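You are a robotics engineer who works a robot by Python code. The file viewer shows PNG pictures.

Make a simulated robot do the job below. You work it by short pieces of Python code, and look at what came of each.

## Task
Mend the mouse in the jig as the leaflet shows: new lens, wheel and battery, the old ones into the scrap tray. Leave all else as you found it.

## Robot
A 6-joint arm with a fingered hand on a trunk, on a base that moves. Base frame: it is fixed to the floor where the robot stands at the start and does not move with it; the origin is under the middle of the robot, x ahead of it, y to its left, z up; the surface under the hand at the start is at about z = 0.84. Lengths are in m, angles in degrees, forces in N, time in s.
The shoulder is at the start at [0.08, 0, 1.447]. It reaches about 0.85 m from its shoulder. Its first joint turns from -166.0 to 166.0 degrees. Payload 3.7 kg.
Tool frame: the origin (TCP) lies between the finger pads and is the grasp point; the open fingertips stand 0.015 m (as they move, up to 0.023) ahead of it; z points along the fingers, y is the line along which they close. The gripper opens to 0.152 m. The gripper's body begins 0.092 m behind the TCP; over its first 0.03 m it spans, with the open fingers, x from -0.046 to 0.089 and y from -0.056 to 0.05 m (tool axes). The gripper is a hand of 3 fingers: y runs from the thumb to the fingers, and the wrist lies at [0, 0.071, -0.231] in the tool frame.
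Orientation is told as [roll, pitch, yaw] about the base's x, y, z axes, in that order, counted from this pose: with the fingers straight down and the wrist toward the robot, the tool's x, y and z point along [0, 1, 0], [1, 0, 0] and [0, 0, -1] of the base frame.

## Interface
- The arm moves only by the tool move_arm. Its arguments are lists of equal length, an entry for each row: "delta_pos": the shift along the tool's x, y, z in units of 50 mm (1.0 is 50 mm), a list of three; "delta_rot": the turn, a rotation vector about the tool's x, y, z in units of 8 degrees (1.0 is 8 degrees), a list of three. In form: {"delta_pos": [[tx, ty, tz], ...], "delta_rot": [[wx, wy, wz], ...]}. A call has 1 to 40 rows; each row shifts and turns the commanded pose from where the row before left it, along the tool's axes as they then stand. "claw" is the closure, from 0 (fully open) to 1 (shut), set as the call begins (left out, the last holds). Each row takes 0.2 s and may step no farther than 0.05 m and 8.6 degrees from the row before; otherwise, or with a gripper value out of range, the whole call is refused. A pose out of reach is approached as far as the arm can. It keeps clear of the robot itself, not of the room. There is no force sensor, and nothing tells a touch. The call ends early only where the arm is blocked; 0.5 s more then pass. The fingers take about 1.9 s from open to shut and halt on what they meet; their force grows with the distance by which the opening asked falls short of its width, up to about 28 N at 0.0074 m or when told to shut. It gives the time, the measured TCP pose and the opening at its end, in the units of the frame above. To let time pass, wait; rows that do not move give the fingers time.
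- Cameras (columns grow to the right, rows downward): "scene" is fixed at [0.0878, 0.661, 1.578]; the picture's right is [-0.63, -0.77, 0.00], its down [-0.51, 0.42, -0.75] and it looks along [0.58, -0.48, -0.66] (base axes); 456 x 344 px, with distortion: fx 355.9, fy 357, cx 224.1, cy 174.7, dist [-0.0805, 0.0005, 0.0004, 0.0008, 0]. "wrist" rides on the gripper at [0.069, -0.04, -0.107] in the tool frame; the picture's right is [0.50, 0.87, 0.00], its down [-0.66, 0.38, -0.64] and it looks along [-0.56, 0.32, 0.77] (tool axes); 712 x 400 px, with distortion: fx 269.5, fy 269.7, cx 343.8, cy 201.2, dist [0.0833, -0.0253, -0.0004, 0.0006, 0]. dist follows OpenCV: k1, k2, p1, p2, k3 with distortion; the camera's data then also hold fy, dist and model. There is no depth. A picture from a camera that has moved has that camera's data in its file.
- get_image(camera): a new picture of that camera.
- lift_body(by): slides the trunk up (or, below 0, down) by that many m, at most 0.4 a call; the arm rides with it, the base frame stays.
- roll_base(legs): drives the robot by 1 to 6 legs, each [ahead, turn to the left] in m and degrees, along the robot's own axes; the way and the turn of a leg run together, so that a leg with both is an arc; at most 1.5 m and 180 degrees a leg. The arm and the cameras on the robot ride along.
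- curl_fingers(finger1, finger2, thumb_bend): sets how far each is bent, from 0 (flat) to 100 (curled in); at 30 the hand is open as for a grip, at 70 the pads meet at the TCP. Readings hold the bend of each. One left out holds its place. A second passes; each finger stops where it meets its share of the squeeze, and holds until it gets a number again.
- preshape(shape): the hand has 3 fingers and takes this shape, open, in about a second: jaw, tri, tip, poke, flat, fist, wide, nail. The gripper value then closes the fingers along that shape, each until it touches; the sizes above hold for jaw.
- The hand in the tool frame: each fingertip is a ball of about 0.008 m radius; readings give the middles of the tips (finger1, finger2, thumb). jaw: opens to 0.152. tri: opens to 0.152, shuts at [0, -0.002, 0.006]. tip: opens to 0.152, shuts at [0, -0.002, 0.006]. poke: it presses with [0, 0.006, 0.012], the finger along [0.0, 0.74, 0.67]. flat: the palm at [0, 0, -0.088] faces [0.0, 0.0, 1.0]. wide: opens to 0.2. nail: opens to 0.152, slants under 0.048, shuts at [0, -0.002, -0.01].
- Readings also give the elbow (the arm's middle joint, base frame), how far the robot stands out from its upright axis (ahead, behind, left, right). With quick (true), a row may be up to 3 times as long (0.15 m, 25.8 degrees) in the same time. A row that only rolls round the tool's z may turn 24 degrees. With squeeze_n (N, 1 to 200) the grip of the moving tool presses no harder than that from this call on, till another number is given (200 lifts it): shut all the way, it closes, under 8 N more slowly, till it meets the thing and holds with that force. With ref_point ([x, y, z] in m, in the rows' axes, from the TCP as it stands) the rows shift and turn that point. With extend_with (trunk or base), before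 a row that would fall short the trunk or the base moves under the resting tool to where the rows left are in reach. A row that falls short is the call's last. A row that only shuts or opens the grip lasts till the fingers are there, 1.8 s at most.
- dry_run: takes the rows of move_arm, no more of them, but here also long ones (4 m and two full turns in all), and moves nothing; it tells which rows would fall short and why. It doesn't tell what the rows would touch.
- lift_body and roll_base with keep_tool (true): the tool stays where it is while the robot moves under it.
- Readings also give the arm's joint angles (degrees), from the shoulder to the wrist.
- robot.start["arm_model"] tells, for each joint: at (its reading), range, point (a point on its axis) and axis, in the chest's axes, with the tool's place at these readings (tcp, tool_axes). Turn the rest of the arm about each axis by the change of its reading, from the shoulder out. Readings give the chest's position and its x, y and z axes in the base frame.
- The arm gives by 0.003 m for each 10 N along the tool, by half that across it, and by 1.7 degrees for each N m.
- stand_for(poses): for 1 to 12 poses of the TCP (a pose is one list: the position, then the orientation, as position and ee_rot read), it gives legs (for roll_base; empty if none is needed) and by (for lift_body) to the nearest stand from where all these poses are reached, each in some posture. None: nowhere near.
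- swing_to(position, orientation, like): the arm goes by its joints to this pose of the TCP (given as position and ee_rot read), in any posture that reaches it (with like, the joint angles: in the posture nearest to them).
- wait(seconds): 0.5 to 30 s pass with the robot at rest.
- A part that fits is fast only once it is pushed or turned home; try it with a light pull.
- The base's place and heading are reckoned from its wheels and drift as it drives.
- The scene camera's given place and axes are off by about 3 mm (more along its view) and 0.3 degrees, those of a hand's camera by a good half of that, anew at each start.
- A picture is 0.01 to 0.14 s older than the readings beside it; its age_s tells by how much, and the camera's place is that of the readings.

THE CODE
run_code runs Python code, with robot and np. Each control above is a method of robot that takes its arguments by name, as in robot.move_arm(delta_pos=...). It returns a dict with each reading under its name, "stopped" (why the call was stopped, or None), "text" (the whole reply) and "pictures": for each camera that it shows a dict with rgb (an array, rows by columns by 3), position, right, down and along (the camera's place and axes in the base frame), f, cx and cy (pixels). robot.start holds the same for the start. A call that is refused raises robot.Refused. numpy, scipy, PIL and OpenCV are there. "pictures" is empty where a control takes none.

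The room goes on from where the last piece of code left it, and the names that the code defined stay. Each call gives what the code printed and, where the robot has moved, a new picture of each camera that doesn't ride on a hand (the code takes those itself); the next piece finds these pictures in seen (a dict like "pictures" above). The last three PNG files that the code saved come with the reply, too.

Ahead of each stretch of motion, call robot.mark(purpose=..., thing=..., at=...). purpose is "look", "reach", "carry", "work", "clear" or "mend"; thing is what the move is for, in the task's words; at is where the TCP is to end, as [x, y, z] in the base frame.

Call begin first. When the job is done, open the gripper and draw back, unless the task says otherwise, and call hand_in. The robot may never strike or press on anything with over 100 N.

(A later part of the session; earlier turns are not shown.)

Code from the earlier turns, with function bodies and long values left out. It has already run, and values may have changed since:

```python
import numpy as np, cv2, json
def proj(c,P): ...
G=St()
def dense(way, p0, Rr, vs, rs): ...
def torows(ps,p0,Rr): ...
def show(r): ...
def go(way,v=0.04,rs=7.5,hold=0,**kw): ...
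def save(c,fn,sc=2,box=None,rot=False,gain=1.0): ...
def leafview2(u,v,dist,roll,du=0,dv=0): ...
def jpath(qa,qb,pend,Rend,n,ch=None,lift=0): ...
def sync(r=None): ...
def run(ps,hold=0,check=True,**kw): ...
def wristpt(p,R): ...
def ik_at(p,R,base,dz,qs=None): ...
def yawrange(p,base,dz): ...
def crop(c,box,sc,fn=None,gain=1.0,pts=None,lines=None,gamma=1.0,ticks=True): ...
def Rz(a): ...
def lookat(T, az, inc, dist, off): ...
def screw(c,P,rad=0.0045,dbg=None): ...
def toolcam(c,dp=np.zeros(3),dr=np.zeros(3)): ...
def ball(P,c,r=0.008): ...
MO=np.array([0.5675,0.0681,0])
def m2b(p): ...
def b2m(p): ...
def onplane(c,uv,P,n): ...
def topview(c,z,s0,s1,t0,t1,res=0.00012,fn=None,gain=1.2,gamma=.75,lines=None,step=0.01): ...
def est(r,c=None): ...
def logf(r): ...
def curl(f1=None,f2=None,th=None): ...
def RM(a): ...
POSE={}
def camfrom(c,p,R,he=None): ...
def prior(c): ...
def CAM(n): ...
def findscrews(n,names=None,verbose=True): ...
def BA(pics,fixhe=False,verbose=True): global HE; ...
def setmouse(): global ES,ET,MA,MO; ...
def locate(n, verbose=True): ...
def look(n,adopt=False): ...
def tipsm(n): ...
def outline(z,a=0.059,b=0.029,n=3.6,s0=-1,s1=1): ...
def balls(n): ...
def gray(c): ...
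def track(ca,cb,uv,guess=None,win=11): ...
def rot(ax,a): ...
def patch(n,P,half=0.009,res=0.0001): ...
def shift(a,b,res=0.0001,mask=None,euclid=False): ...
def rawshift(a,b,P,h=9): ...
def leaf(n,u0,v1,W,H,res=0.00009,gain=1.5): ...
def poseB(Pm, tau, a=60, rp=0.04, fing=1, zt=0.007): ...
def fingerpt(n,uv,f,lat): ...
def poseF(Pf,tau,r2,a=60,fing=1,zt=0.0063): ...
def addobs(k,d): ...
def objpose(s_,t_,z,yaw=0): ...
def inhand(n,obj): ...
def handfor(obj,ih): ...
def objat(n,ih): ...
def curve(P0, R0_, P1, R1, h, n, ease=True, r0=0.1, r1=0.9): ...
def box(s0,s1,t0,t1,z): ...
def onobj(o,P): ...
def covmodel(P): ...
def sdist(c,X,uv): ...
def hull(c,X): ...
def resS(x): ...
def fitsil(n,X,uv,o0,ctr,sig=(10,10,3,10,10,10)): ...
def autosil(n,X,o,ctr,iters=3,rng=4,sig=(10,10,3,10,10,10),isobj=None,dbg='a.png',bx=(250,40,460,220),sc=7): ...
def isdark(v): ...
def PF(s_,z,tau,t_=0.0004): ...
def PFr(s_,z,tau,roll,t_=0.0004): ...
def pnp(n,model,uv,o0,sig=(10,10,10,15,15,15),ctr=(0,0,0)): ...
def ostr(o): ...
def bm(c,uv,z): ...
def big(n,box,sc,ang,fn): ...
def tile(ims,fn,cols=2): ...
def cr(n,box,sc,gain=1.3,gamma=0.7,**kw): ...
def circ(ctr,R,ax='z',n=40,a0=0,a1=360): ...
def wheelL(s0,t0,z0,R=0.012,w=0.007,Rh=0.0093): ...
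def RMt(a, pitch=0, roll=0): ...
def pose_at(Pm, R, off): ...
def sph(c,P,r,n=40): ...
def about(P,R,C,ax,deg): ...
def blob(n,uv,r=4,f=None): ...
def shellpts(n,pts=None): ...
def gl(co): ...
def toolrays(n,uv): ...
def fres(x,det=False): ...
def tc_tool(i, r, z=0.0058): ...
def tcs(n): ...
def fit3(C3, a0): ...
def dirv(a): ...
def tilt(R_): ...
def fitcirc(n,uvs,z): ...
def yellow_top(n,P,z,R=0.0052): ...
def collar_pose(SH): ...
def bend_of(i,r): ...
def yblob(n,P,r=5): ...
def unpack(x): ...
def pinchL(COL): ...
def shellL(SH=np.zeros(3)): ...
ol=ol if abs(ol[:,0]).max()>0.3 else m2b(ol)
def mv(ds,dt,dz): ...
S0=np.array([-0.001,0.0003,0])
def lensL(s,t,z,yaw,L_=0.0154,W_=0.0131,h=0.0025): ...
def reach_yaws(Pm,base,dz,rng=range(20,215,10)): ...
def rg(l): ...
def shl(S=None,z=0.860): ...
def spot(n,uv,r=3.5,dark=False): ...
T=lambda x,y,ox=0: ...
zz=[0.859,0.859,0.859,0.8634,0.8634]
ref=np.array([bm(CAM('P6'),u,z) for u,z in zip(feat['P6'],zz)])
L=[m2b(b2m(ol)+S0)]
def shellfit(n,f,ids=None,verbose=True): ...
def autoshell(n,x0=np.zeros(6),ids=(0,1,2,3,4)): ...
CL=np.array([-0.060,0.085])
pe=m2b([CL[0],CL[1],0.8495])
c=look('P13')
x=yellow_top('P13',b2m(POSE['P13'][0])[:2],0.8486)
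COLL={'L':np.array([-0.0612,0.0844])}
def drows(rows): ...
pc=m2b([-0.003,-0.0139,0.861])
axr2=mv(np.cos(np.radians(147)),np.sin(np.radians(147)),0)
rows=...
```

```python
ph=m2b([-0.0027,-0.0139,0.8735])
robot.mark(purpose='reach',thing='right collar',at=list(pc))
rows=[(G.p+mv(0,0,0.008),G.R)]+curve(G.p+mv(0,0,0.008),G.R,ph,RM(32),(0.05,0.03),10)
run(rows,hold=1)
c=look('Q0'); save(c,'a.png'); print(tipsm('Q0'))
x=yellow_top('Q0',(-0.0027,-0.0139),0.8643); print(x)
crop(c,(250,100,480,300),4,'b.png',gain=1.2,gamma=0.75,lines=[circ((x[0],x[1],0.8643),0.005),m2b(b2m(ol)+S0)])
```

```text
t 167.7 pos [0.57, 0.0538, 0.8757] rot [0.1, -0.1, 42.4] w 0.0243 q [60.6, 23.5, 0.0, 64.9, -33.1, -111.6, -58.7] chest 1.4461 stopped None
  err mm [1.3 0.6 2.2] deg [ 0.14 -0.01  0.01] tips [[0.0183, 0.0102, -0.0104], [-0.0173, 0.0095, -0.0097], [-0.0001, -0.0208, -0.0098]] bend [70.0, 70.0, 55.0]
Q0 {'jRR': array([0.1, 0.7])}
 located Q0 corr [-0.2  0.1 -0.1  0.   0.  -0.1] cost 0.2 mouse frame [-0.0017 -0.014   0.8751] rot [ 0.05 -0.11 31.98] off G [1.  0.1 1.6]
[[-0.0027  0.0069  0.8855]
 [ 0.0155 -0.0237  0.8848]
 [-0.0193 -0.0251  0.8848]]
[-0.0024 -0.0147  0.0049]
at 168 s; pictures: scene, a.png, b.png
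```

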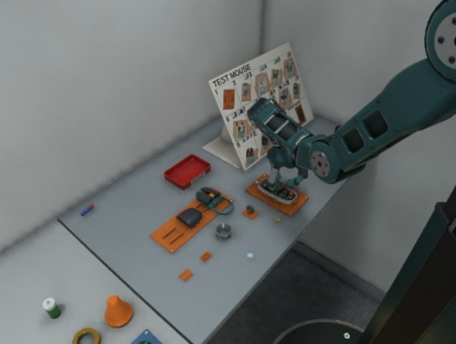

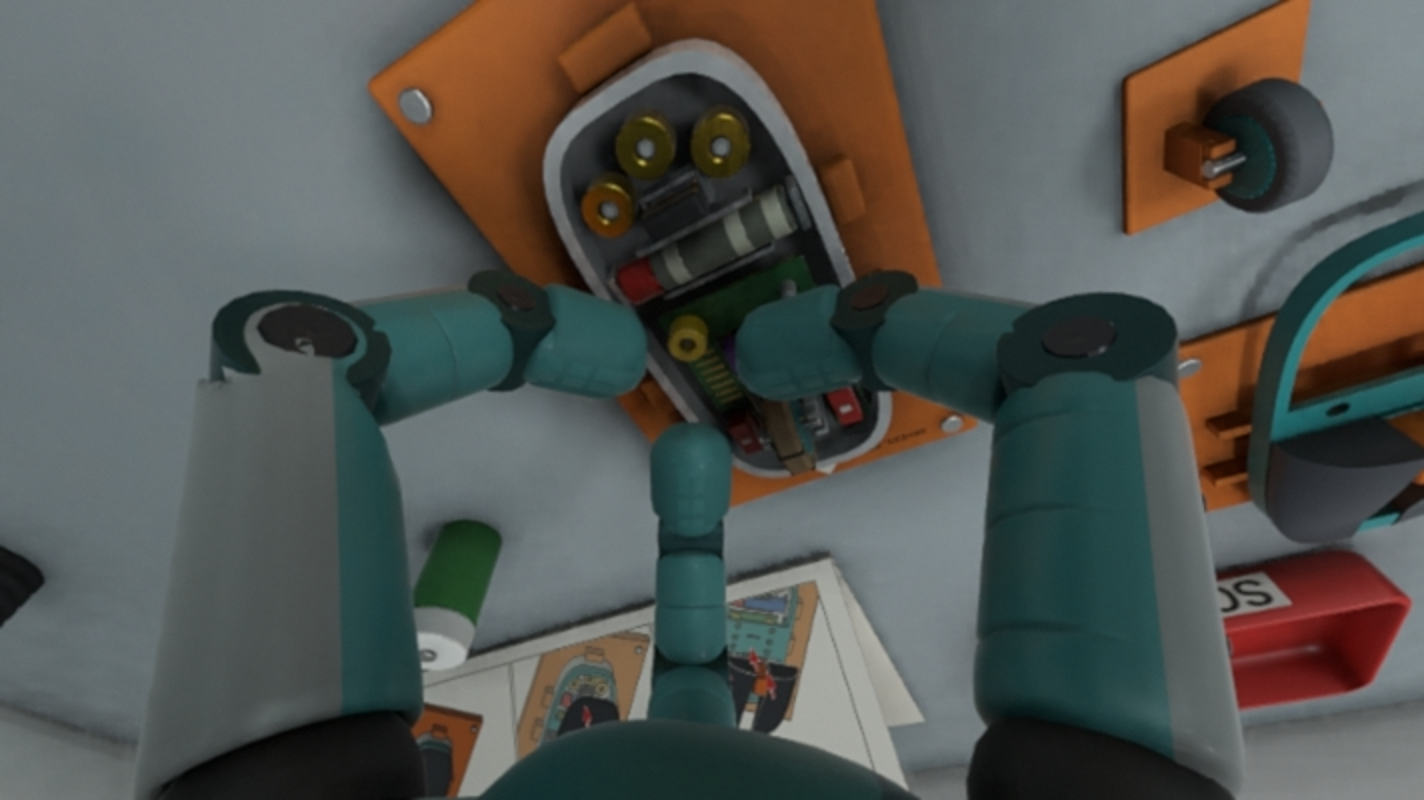

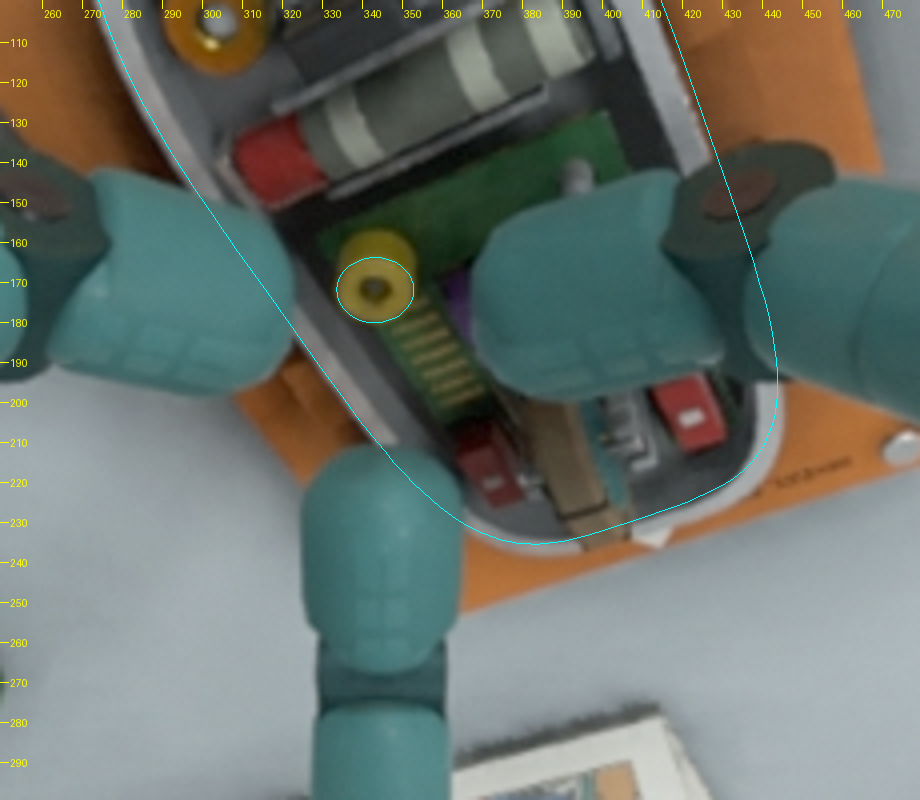

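```python
x=autoshell('Q0'); x11=autoshell('P11',ids=(0,1,2,3))
for n in ['Q0','P11','P1']:
    uv=[spot(n,u,5 if i<3 else 2.5) for i,u in enumerate(proj(CAM(n),m2b(ref)))]
    print(n,[(bm(CAM(n),u,z)[:2]*1e3).round(1).tolist() for u,z in zip(uv,zz)])
crop(c,(260,10,480,260),5,'b.png',gain=1.2,gamma=0.75,lines=[m2b(b2m(ol)+S0)],pts=m2b(ref))
```

```text
Q0 [ 0.23 -1.24  1.89  2.47 -0.32  0.33] 0.47
P11 [-0.04 -0.72  2.19  4.02 -0.81  0.71] 0.14
Q0 [[-39.3, -14.9], [-46.4, -1.0], [-39.3, 13.0], [37.3, -15.7], [38.6, 14.5]]
P11 [[-39.7, -14.3], [-46.4, -0.6], [-39.5, 13.7], [37.1, -15.0], [33.3, 19.8]]
P1 [[-40.1, -13.1], [-47.0, 0.7], [-40.3, 14.7], [35.2, -14.9], [39.7, 19.7]]
at 168 s; pictures: b.png
```

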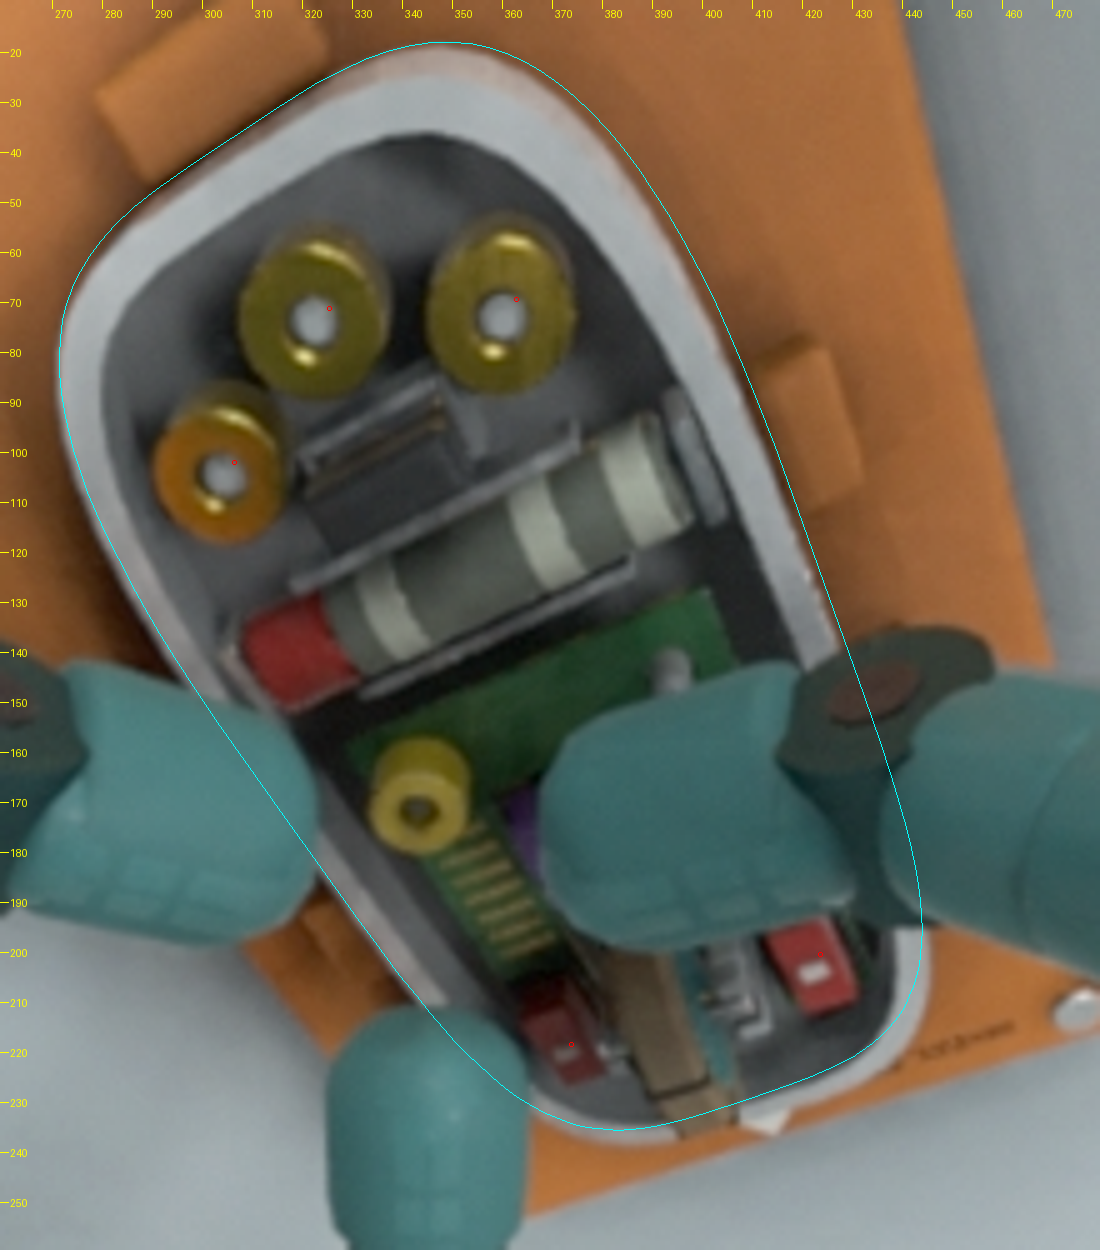

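```python
G.p,G.R=POSE['Q0'][0].copy(),POSE['Q0'][1].copy()
pc=m2b([-0.0025,-0.0146,0.8613])
robot.mark(purpose='reach',thing='right collar',at=list(pc))
go([(pc+mv(0,0,0.009),RM(32),0.0025),(pc,RM(32),0.003)],hold=1,claw=0.89,squeeze_n=5)
c=look('Q1'); print(tipsm('Q1'))
x=yellow_top('Q1',(-0.0025,-0.0146),0.8643); print(x)
crop(c,(250,100,480,300),4,'b.png',gain=1.2,gamma=0.75,lines=[circ((x[0],x[1],0.8643),0.005)])
```

```text
t 169.0 pos [0.5684, 0.0526, 0.8619] rot [0.1, -0.2, 42.4] w 0.0171 q [60.7, 23.8, 0.0, 61.3, -32.6, -108.8, -57.1] chest 1.4461 stopped None
  err mm [-0.6  0.   0.6] deg [ 0.21 -0.08  0.01] tips [[0.0141, 0.0078, -0.01], [-0.0141, 0.0078, -0.0098], [-0.0001, -0.0169, -0.0102]] bend [72.0, 72.0, 58.0]
Q1 {'jRR': array([-0.1, -0.1])}
 located Q1 corr [ 0.  0. -0.  0. -0.  0.] cost 0.0 mouse frame [-0.0032 -0.0148  0.8616] rot [ 0.09 -0.17 32.06] off G [-0.7 -0.4  0.3]
[[-0.0041  0.0012  0.8716]
 [ 0.0108 -0.0227  0.8714]
 [-0.0175 -0.0239  0.8717]]
[-0.0024 -0.0144  0.0051]
at 169 s; pictures: scene, b.png
```

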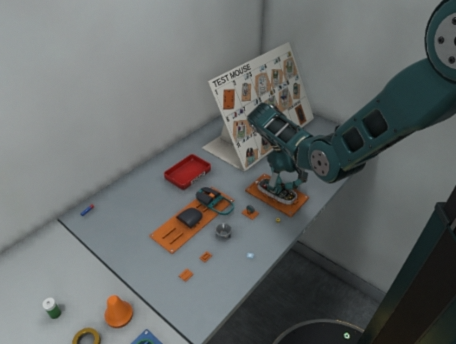

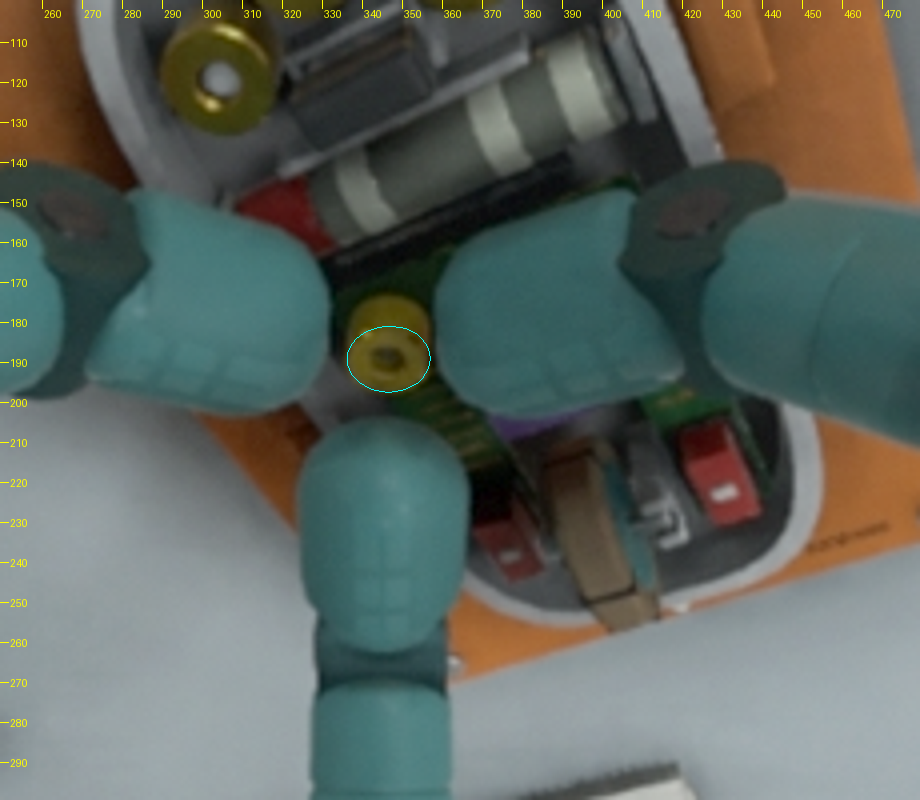

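```python
p0=G.p+mv(0.0003,0.0002,-0.0004)
run([(p0,G.R)],hold=3,claw=1.0,squeeze_n=5)
c=look('Q2')
Cf=p0+mv(0.0033,0.005,0.001)
rows=[(p0,RM(29)),(p0,RM(25))]+[about(p0,RM(25),Cf,axr2,d) for d in (3,6,9,11.5,13.5)]
robot.mark(purpose='work',thing='right collar',at=list(rows[-1][0]))
run(rows,hold=1,claw=1.0,squeeze_n=20)
c=look('Q3'); print(tipsm('Q3'))
autoshell('Q2');x=autoshell('Q3')
tile([cr('Q2',(240,20,500,300),3,lines=L),cr('Q3',(240,20,500,300),3,lines=L)],'b.png')
tile([cr(n,(330,160,365,210),14,gain=3.0,gamma=0.6) for n in ['Q2','Q3']],'a.png',2)
```

```text
t 170.8 pos [0.5682, 0.0542, 0.8612] rot [0.1, -0.2, 42.4] w 0.0022 q [60.6, 23.8, 0.0, 61.4, -32.6, -108.9, -57.0] chest 1.4476 stopped None
  err mm [-1.   1.4  0.3] deg [ 0.21 -0.08  0.01] tips [[0.0081, 0.0046, -0.0094], [-0.0057, 0.0041, -0.0109], [0.0002, -0.0099, -0.0101]] bend [74.0, 75.0, 90.0]
Q2 {'jRR': array([ 2.4, -1.8]), 'r1': array([ 1.2, -1.1])}
 located Q2 corr [ 0.2 -0.9  0.5 -0.1  0.2  0.6] cost 3.2 mouse frame [-0.0035 -0.0139  0.8621] rot [ 0.06 -0.16 32.09] off G [-1.3  0.3  1.2]
t 172.7 pos [0.5685, 0.0524, 0.8621] rot [-7.5, 11.4, 34.9] w 0.0 q [54.7, 30.3, 0.0, 45.8, -38.1, -112.1, -40.1] chest 1.4476 stopped None
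  err mm [-0.7 -0.4 -0.2] deg [-0.19 -0.15  0.29] tips [[0.0058, 0.0039, -0.0113], [-0.0057, 0.0041, -0.0109], [0.0001, -0.0063, -0.0106]] bend [76.0, 76.0, 91.0]
Q3 {'jFR': array([ 0.7, -0.6]), 'jRR': array([ 2.4, -0.3])}
 located Q3 corr [-0.3 -0.5  0.7 -0.3  0.5  0.7] cost 2.9 mouse frame [-0.0027 -0.0154  0.8627] rot [-7.56 11.4  24.54] off G [-0.3 -1.1  0.3]
[[-0.0004 -0.0064  0.8721]
 [ 0.0047 -0.0167  0.8732]
 [-0.0071 -0.0158  0.8742]]
Q2 [ 0.4  -1.1  -0.02 -0.94  0.24 -0.54] 0.42
Q3 [ 0.21 -1.72 -1.09 -1.34 -0.16 -0.23] 0.36
at 173 s; pictures: scene, b.png, a.png
```

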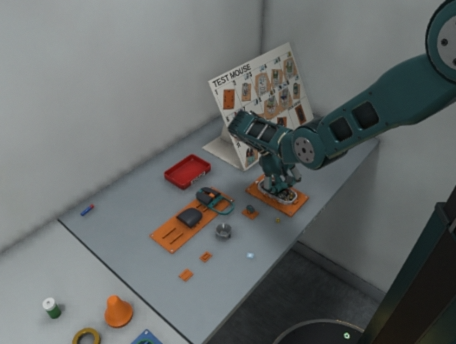

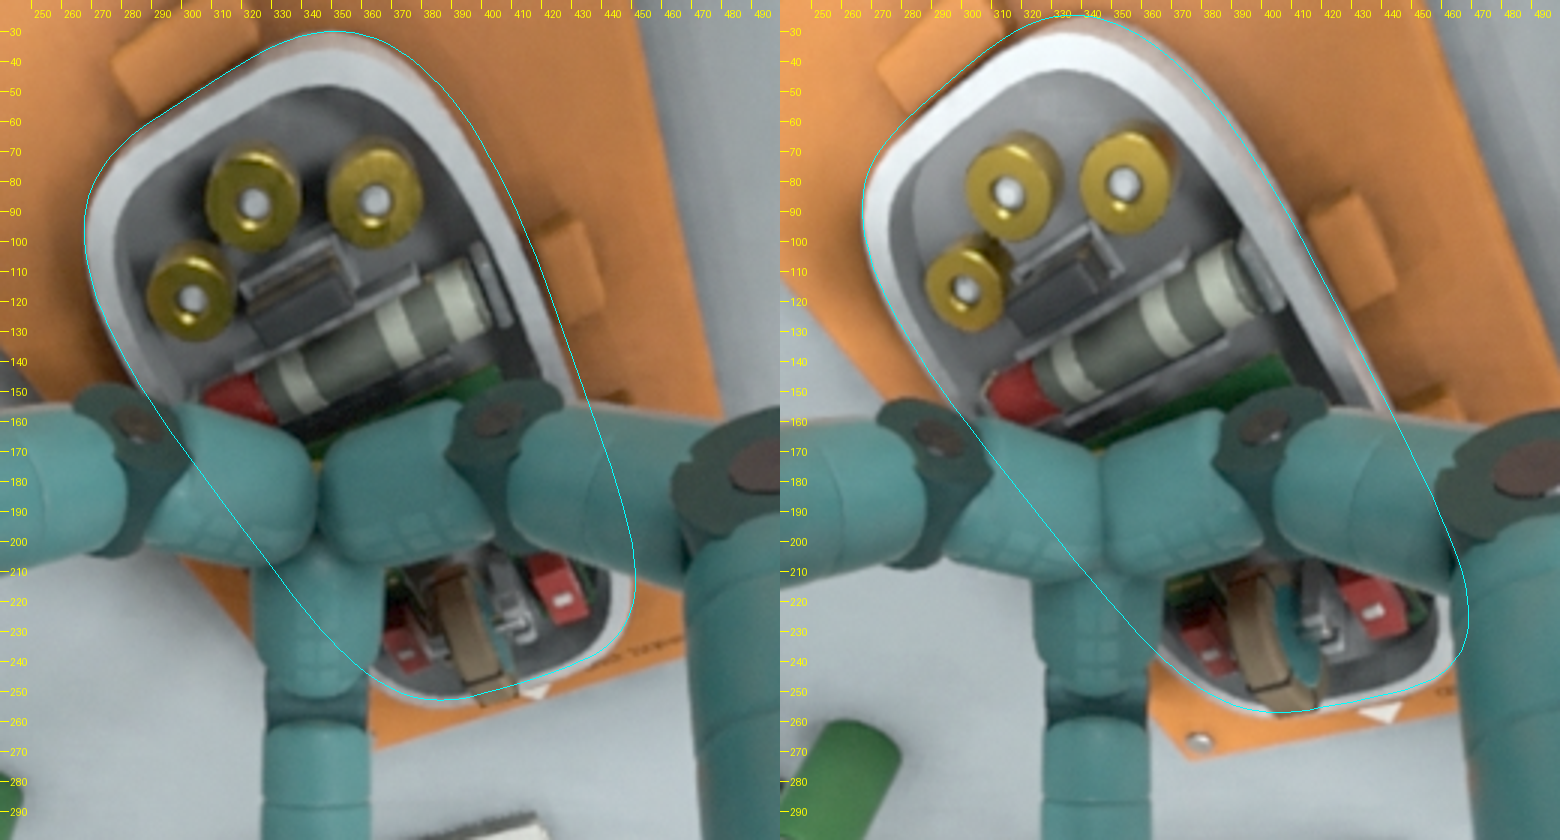

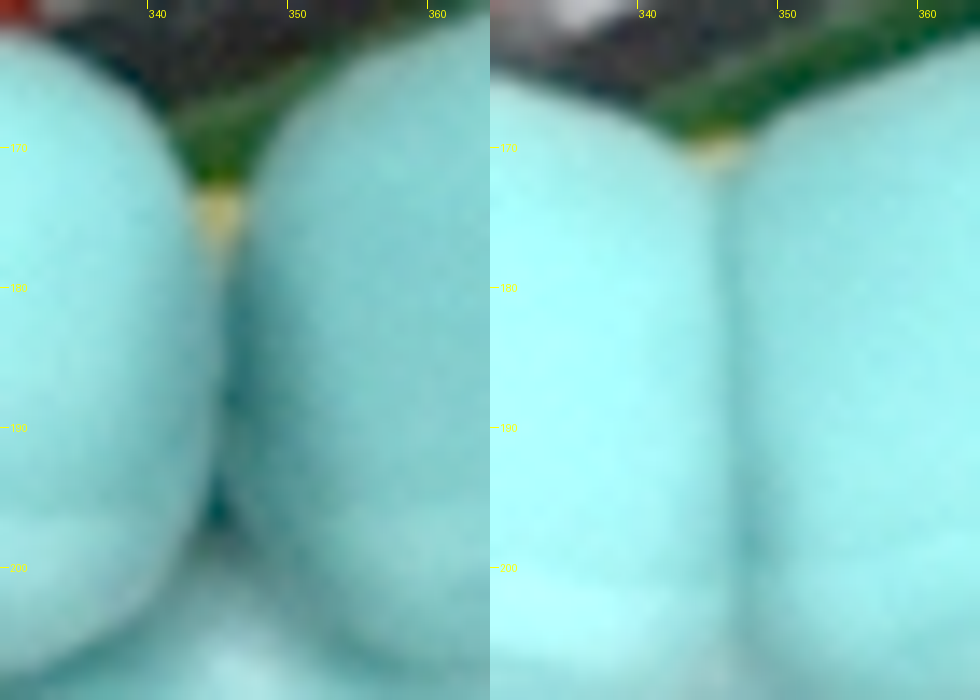

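```python
p0b=p0+mv(0.0004,-0.0003,-0.0014)
robot.mark(purpose='mend',thing='right collar',at=list(p0b))
rows=dense([(p0+mv(0.0004,-0.0003,0.002),RM(34))],G.p,G.R,0.002,5.0)
run(rows,hold=1,claw=0.885,squeeze_n=5)
go([(p0b,RM(34),0.0017)],hold=1)
c=look('Q4'); print(tipsm('Q4'))
x=yellow_top('Q4',(-0.0025,-0.0146),0.8643); print(x); autoshell('Q4')
crop(c,(250,100,480,300),4,'b.png',gain=1.2,gamma=0.75,lines=[circ((x[0],x[1],0.8643),0.005)])
```

```text
t 174.1 pos [0.5698, 0.0544, 0.8619] rot [0.1, 0.1, 44.5] w 0.017 q [60.4, 23.7, 0.0, 61.7, -33.4, -108.1, -58.8] chest 1.4476 stopped None
  err mm [ 0.1  1.8 -1. ] deg [0.   0.14 0.11] tips [[0.0139, 0.0079, -0.0098], [-0.0151, 0.0093, -0.0094], [0.0004, -0.0175, -0.0094]] bend [71.0, 71.0, 57.0]
t 174.8 pos [0.569, 0.0525, 0.859] rot [0.0, 0.1, 44.5] w 0.017 q [60.4, 23.9, 0.0, 60.7, -33.3, -107.5, -58.3] chest 1.4476 stopped None
  err mm [-0.7 -0.1 -0.5] deg [-0.07  0.07  0.11] tips [[0.0139, 0.0079, -0.0098], [-0.0151, 0.0093, -0.0094], [0.0004, -0.0175, -0.0094]] bend [71.0, 71.0, 57.0]
Q4 {'jRR': array([-0.9, -0.8])}
 located Q4 corr [ 0.3  0.1 -0.   0.  -0.1  0. ] cost 0.3 mouse frame [-0.002  -0.0155  0.8585] rot [ 0.   0.1 34.1] off G [-0.  -0.8 -1. ]
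[[-0.0032  0.0005  0.8683]
 [ 0.0142 -0.0227  0.8678]
 [-0.0167 -0.0249  0.8679]]
[-0.0036 -0.0144  0.005 ]
Q4 [ 0.33 -1.69 -1.12 -0.73 -0.02 -0.41] 0.28
at 175 s; pictures: scene, b.png
```

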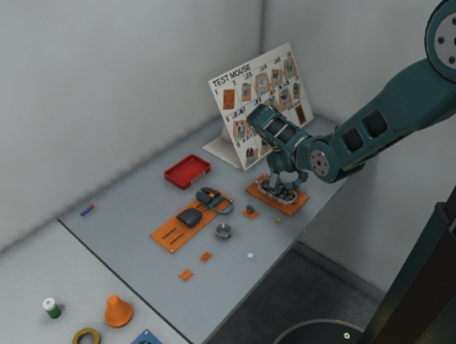

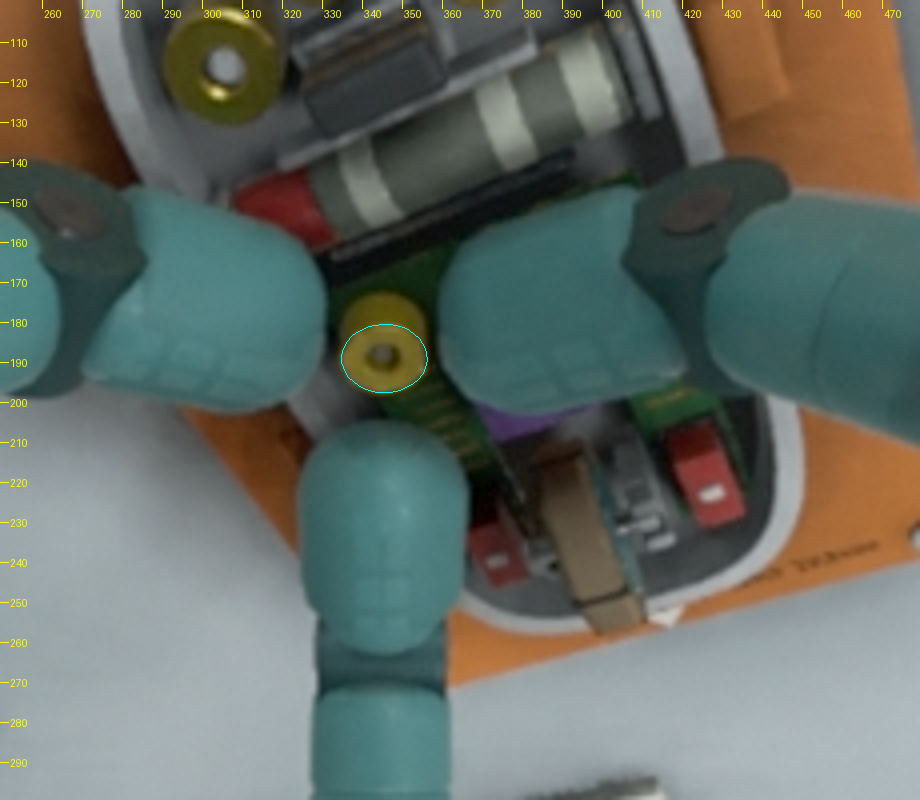

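```python
p0c=G.p+mv(-0.0006,0.0006,0.0004)
robot.mark(purpose='reach',thing='right collar',at=list(p0c))
run([(p0c,G.R)],hold=3,claw=1.0,squeeze_n=5)
c=look('Q5'); autoshell('Q5')
tile([cr('P3',(240,100,460,280),3),cr('Q5',(240,100,460,280),3)],'b.png')
tile([cr(n,(330,160,365,210),14,gain=2.0,gamma=0.6) for n in ['P3','Q5']],'a.png',2)
```

```text
t 176.6 pos [0.5695, 0.0537, 0.8604] rot [0.0, 0.1, 44.5] w 0.0033 q [60.4, 23.7, 0.0, 61.1, -33.3, -107.7, -58.3] chest 1.4476 stopped None
  err mm [0.5 0.6 0.5] deg [-0.07  0.07  0.11] tips [[0.0082, 0.0046, -0.0084], [-0.0096, 0.0048, -0.0088], [-0.0001, -0.0102, -0.0099]] bend [74.0, 74.0, 90.0]
Q5 {'jRR': array([ 2.4, -0.1])}
 located Q5 corr [-0.2 -0.7  0.3 -0.2  0.2  0.3] cost 1.7 mouse frame [-0.0026 -0.0144  0.8598] rot [ 0.03  0.12 34.09] off G [-0.2 -0.3 -0.1]
Q5 [-0.08 -0.66 -0.44 -1.14  0.19 -0.46] 0.22
at 177 s; pictures: scene, b.png, a.png
```

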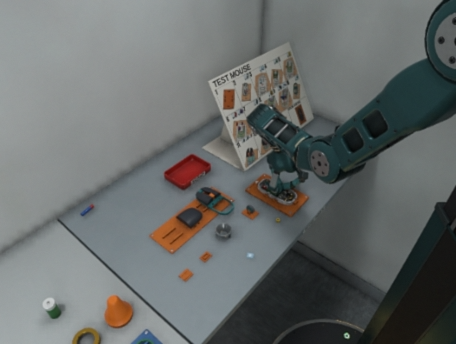

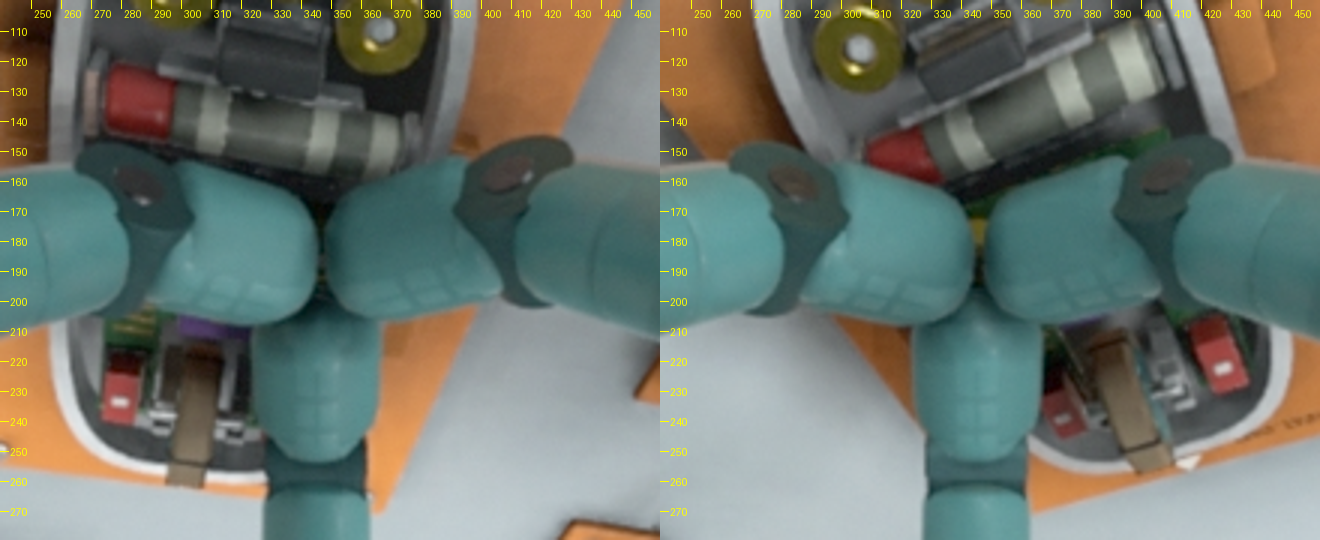

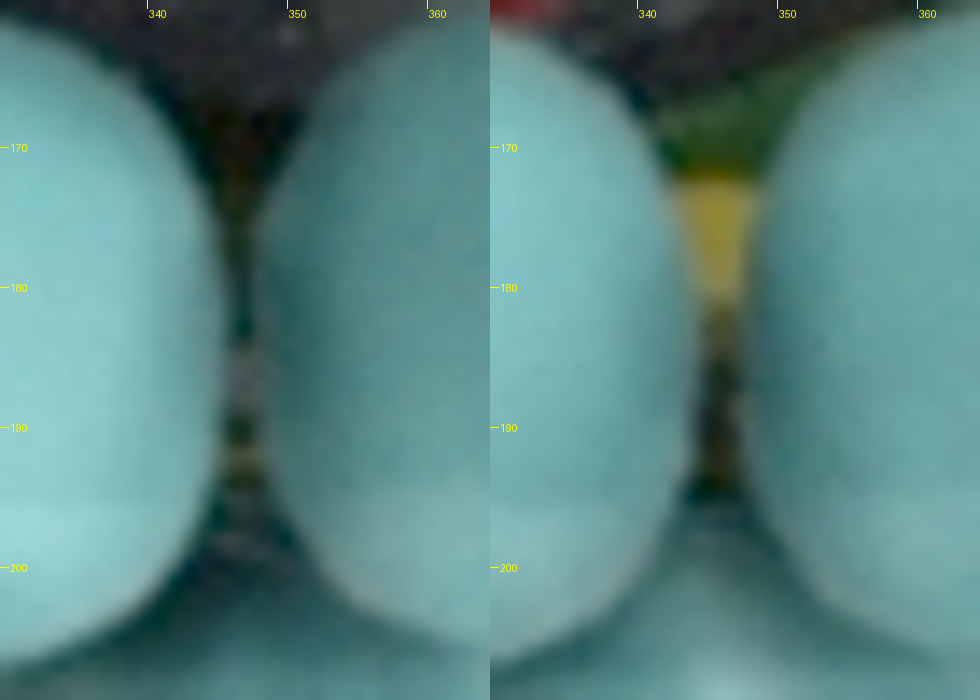

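```python
p0=G.p.copy()
Cf=p0+mv(0.0055,0.0085,0.002)
rows=[(p0,RM(31)),(p0,RM(28))]+[about(p0,RM(28),Cf,axr2,d) for d in (3,6,9,11.5,13.5)]
robot.mark(purpose='work',thing='right collar',at=list(rows[-1][0]))
run(rows,hold=1,claw=1.0,squeeze_n=18)
c=look('Q6'); print(tipsm('Q6'))
x=autoshell('Q6')
tile([cr('Q5',(240,20,500,300),3,lines=L),cr('Q6',(240,20,500,300),3,lines=L)],'b.png')
tile([cr(n,(330,160,365,210),14,gain=2.0,gamma=0.6) for n in ['Q5','Q6']],'a.png',2)
```

```text
t 178.5 pos [0.5692, 0.0538, 0.8632] rot [-6.7, 11.8, 38.1] w 0.003 q [54.3, 29.5, 0.0, 46.9, -39.5, -111.4, -43.1] chest 1.4476 stopped None
  err mm [0.3 0.9 0.9] deg [-0.06 -0.02  0.41] tips [[0.0089, 0.005, -0.0095], [-0.0096, 0.0048, -0.0088], [-0.0001, -0.0102, -0.0099]] bend [74.0, 74.0, 90.0]
Q6 {'jRR': array([ 2.3, -0.6]), 'r1': array([ 2.8, -0.5])}
 located Q6 corr [-0.1 -1.   0.3 -0.2  0.2 -0.3] cost 2.8 mouse frame [-0.0027 -0.014   0.8626] rot [-6.76 11.8  27.69] off G [-0.3  0.2  0.2]
[[-0.0015 -0.0022  0.8697]
 [ 0.0072 -0.0184  0.8712]
 [-0.0103 -0.0168  0.8743]]
Q6 [ 0.56 -0.6  -0.41 -1.04  0.2  -1.26] 0.44
at 179 s; pictures: scene, b.png, a.png
```

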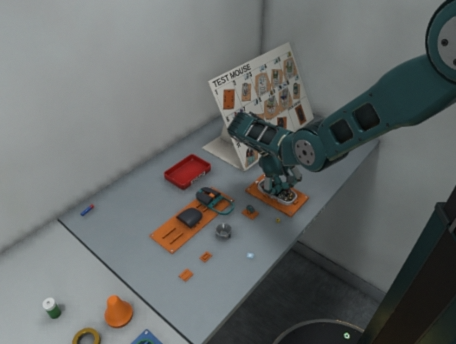

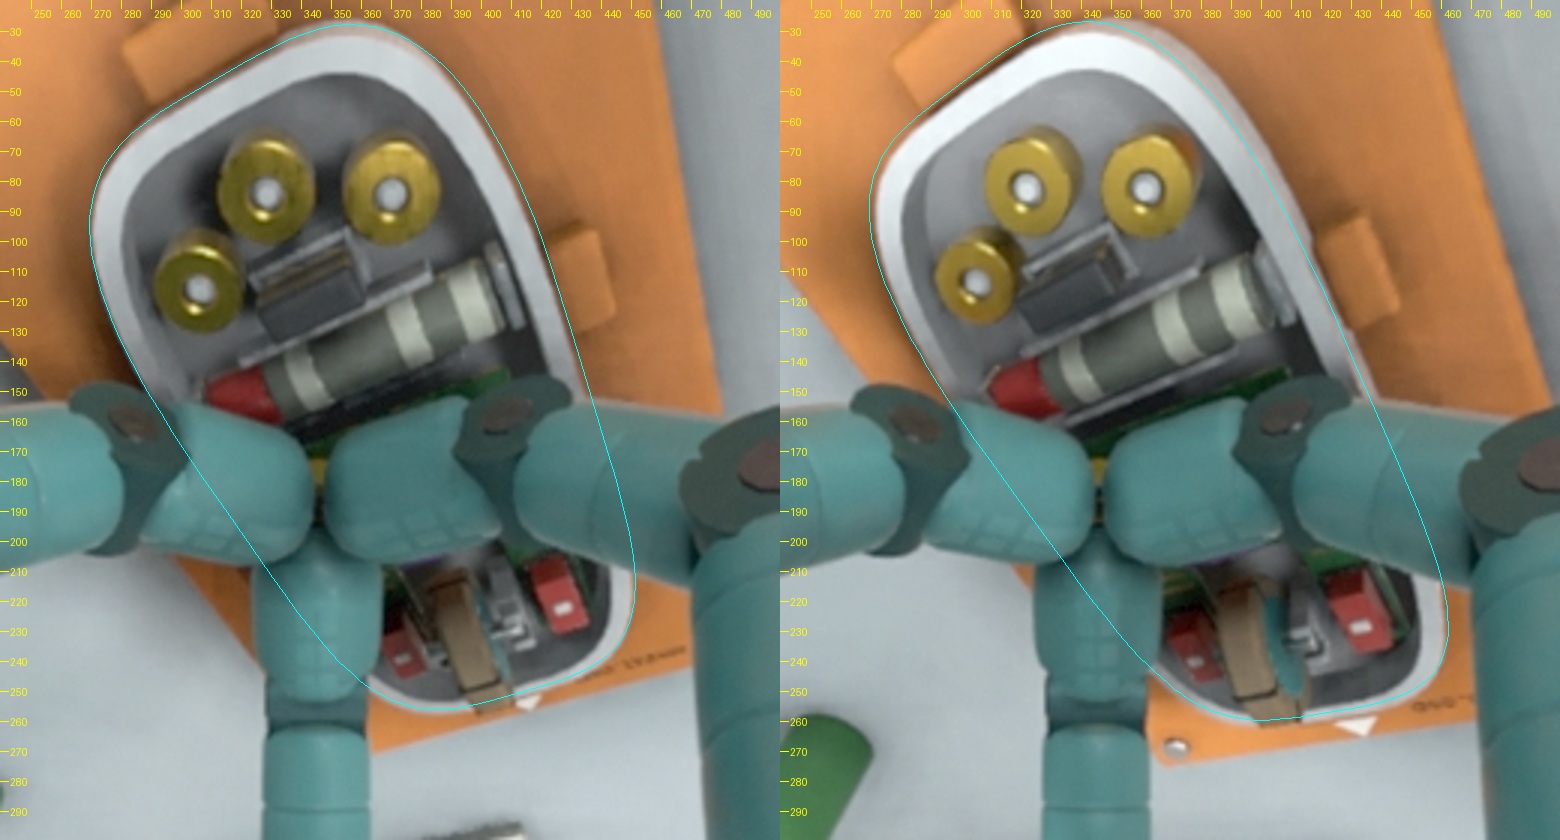

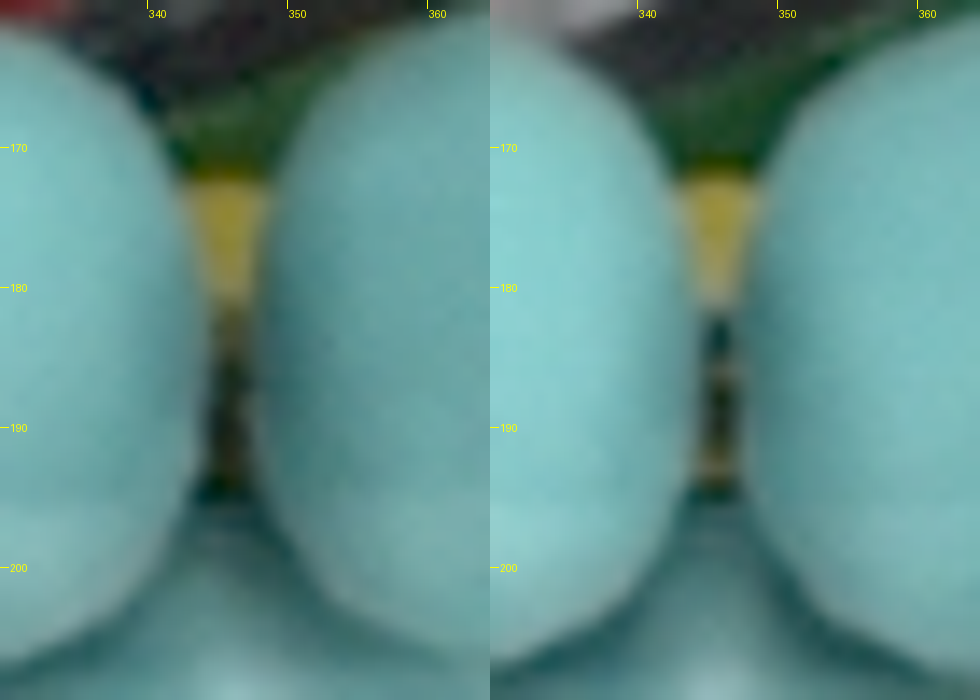

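```python
p2=p0+mv(0,0,0.0035); p3=p0+mv(0,0,0.0075)
robot.mark(purpose='work',thing='right collar',at=list(p3))
rows=dense([(p2,RM(32))],G.p,G.R,0.001,4.0)+[(p2+(p3-p2)*k/4,RM(32+5*k)) for k in range(1,5)]
run(rows,hold=1)
c=look('Q7'); x=autoshell('Q7',ids=(0,1,2,4))
tile([cr('Q7',(240,20,500,300),3,lines=L),cr('Q7',(330,160,365,210),14,gain=2.0,gamma=0.6)],'b.png')
```

```text
t 180.5 pos [0.5686, 0.0535, 0.8675] rot [0.1, -0.1, 62.8] w 0.0026 q [59.0, 19.1, 0.0, 70.2, -38.3, -101.2, -75.2] chest 1.4476 stopped None
  err mm [-0.4  0.4  0.1] deg [0.13 0.04 0.41] tips [[0.0089, 0.005, -0.0095], [-0.0096, 0.0048, -0.0088], [-0.0001, -0.0102, -0.0099]] bend [74.0, 74.0, 90.0]
Q7 {}
 located Q7 corr [0. 0. 0. 0. 0. 0.] cost 0.0 mouse frame [-0.0032 -0.0144  0.8673] rot [ 0.08 -0.1  52.4 ] off G [-0.7 -0.4 -0.1]
Q7 [-0.23 -0.66  0.32  0.55  0.67 -0.14] 0.2
at 181 s; pictures: scene, b.png
```

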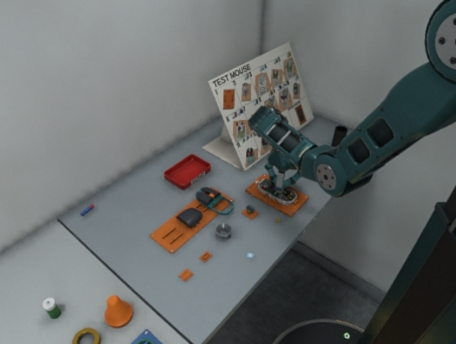

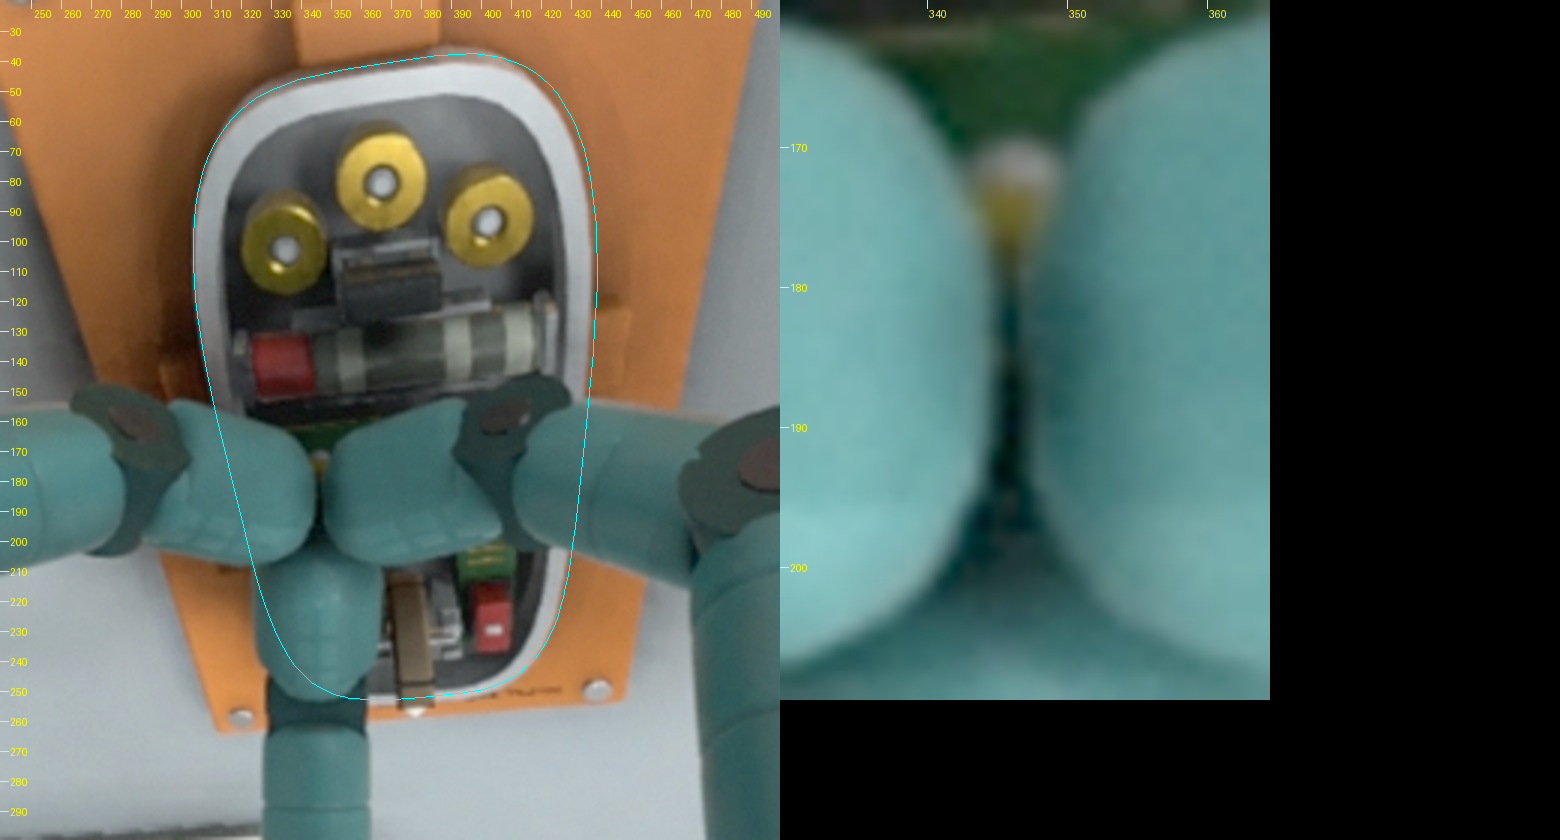

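```python
CR=np.array([-0.055,0.140])
pe=m2b([CR[0],CR[1],0.8495]); pf=m2b([CR[0],CR[1],0.8443])
robot.mark(purpose='carry',thing='right collar',at=list(pf))
rows=[(G.p+mv(0,0,0.005),G.R)]+curve(G.p+mv(0,0,0.005),G.R,pe,RM(72),(0.03,0.055),11)+[(pe+(pf-pe)*k/3,RM(72)) for k in (1,2,3)]
run(rows,hold=1)
c=look('Q8')
tile([cr('Q8',(300,140,400,230),8,gain=1.5,gamma=0.6)],'b.png',1)
```

```text
t 184.2 pos [0.4883, 0.1959, 0.8442] rot [0.2, -0.1, 83.0] w 0.0021 q [33.9, 2.3, 0.0, 88.2, -37.5, -105.4, -71.8] chest 1.4476 stopped None
  err mm [-1.2  0.7 -0.1] deg [0.12 0.19 0.61] tips [[0.0089, 0.005, -0.0095], [-0.0096, 0.0048, -0.0088], [-0.0001, -0.0102, -0.0099]] bend [74.0, 74.0, 90.0]
Q8 {'jRL': array([3.7, 0.7])}
 located Q8 corr [-0.1 -0.8  0.4 -0.3 -0.  -0.1] cost 2.3 mouse frame [-0.0564  0.1398  0.8444] rot [ 0.14 -0.1  72.56] off G [-1.3 -0.5  0.1]
at 184 s; pictures: scene, b.png
```

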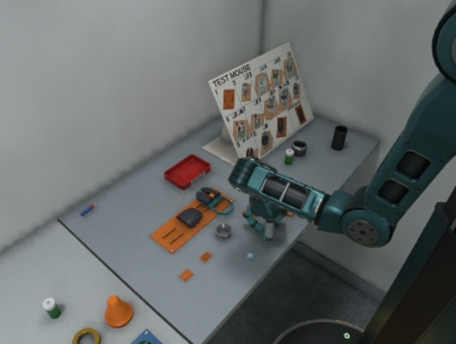

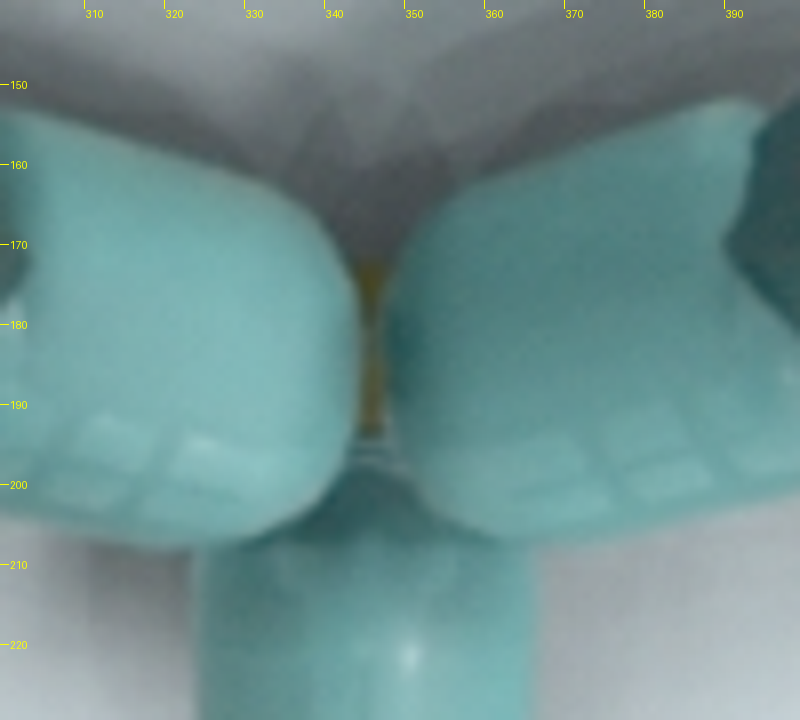

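```python
robot.mark(purpose='clear',thing='right collar',at=list(G.p+mv(0,0,0.02)))
run([(G.p,G.R)]*2,claw=0.80,squeeze_n=5)
c=look('Q9')
x=yellow_top('Q9',b2m(POSE['Q9'][0])[:2],0.8486); print(x); COLL['R']=x[:2]
crop(c,(280,120,420,250),7,'b.png',gain=1.2,gamma=0.75,lines=[circ((x[0],x[1],0.8486),0.005),circ((x[0],x[1],0.841),0.005)])
save(c,'a.png')
ps=m2b([0.0113,0,0.861])
for spot_ in [(-0.03,-0.095),(-0.055,0.31),(0.115,0.31)]:
    rows=dense([(G.p+mv(0,0,0.05),G.R),(ps+mv(0,0,0.03),RM(120)),(ps,RM(120)),(ps+mv(0,0,0.04),RM(120)),(m2b([*spot_,0.89]),RM(120)),(m2b([*spot_,0.846]),RM(120))],G.p,G.R,0.045,7.5)
    print(spot_,drows(rows))
```

```text
t 185.7 pos [0.4881, 0.1959, 0.8438] rot [0.2, -0.1, 83.0] w 0.0294 q [33.9, 2.3, 0.0, 88.1, -37.5, -105.3, -71.8] chest 1.4476 stopped None
  err mm [-1.4  0.7 -0.5] deg [0.12 0.19 0.61] tips [[0.0202, 0.0125, -0.0102], [-0.0206, 0.0117, -0.0099], [0.0003, -0.023, -0.0092]] bend [68.0, 67.0, 54.0]
Q9 {'jRL': array([3.8, 0.7])}
 located Q9 corr [-0.1 -0.9  0.4 -0.3 -0.  -0.1] cost 2.4 mouse frame [-0.0565  0.1398  0.844 ] rot [ 0.15 -0.09 72.56] off G [-1.5 -0.5 -0.3]
[-0.0582  0.1395  0.0049]
(-0.03, -0.095) (15, 'every row is in reach\nfingertips at the last pose, as now bent (base frame): [[0.534, -0.035, 0.856], [0.565, -0.008, 0.856], [0.572, -0.048, 0.856]]')
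(-0.055, 0.31) (20, 'every row is in reach\nfingertips at the last pose, as now bent (base frame): [[0.434, 0.359, 0.855], [0.465, 0.385, 0.855], [0.472, 0.345, 0.855]]')
(0.115, 0.31) (20, 'every row is in reach\nfingertips at the last pose, as now bent (base frame): [[0.601, 0.39, 0.856], [0.632, 0.417, 0.856], [0.639, 0.377, 0.856]]')
at 186 s; pictures: scene, b.png, a.png
```

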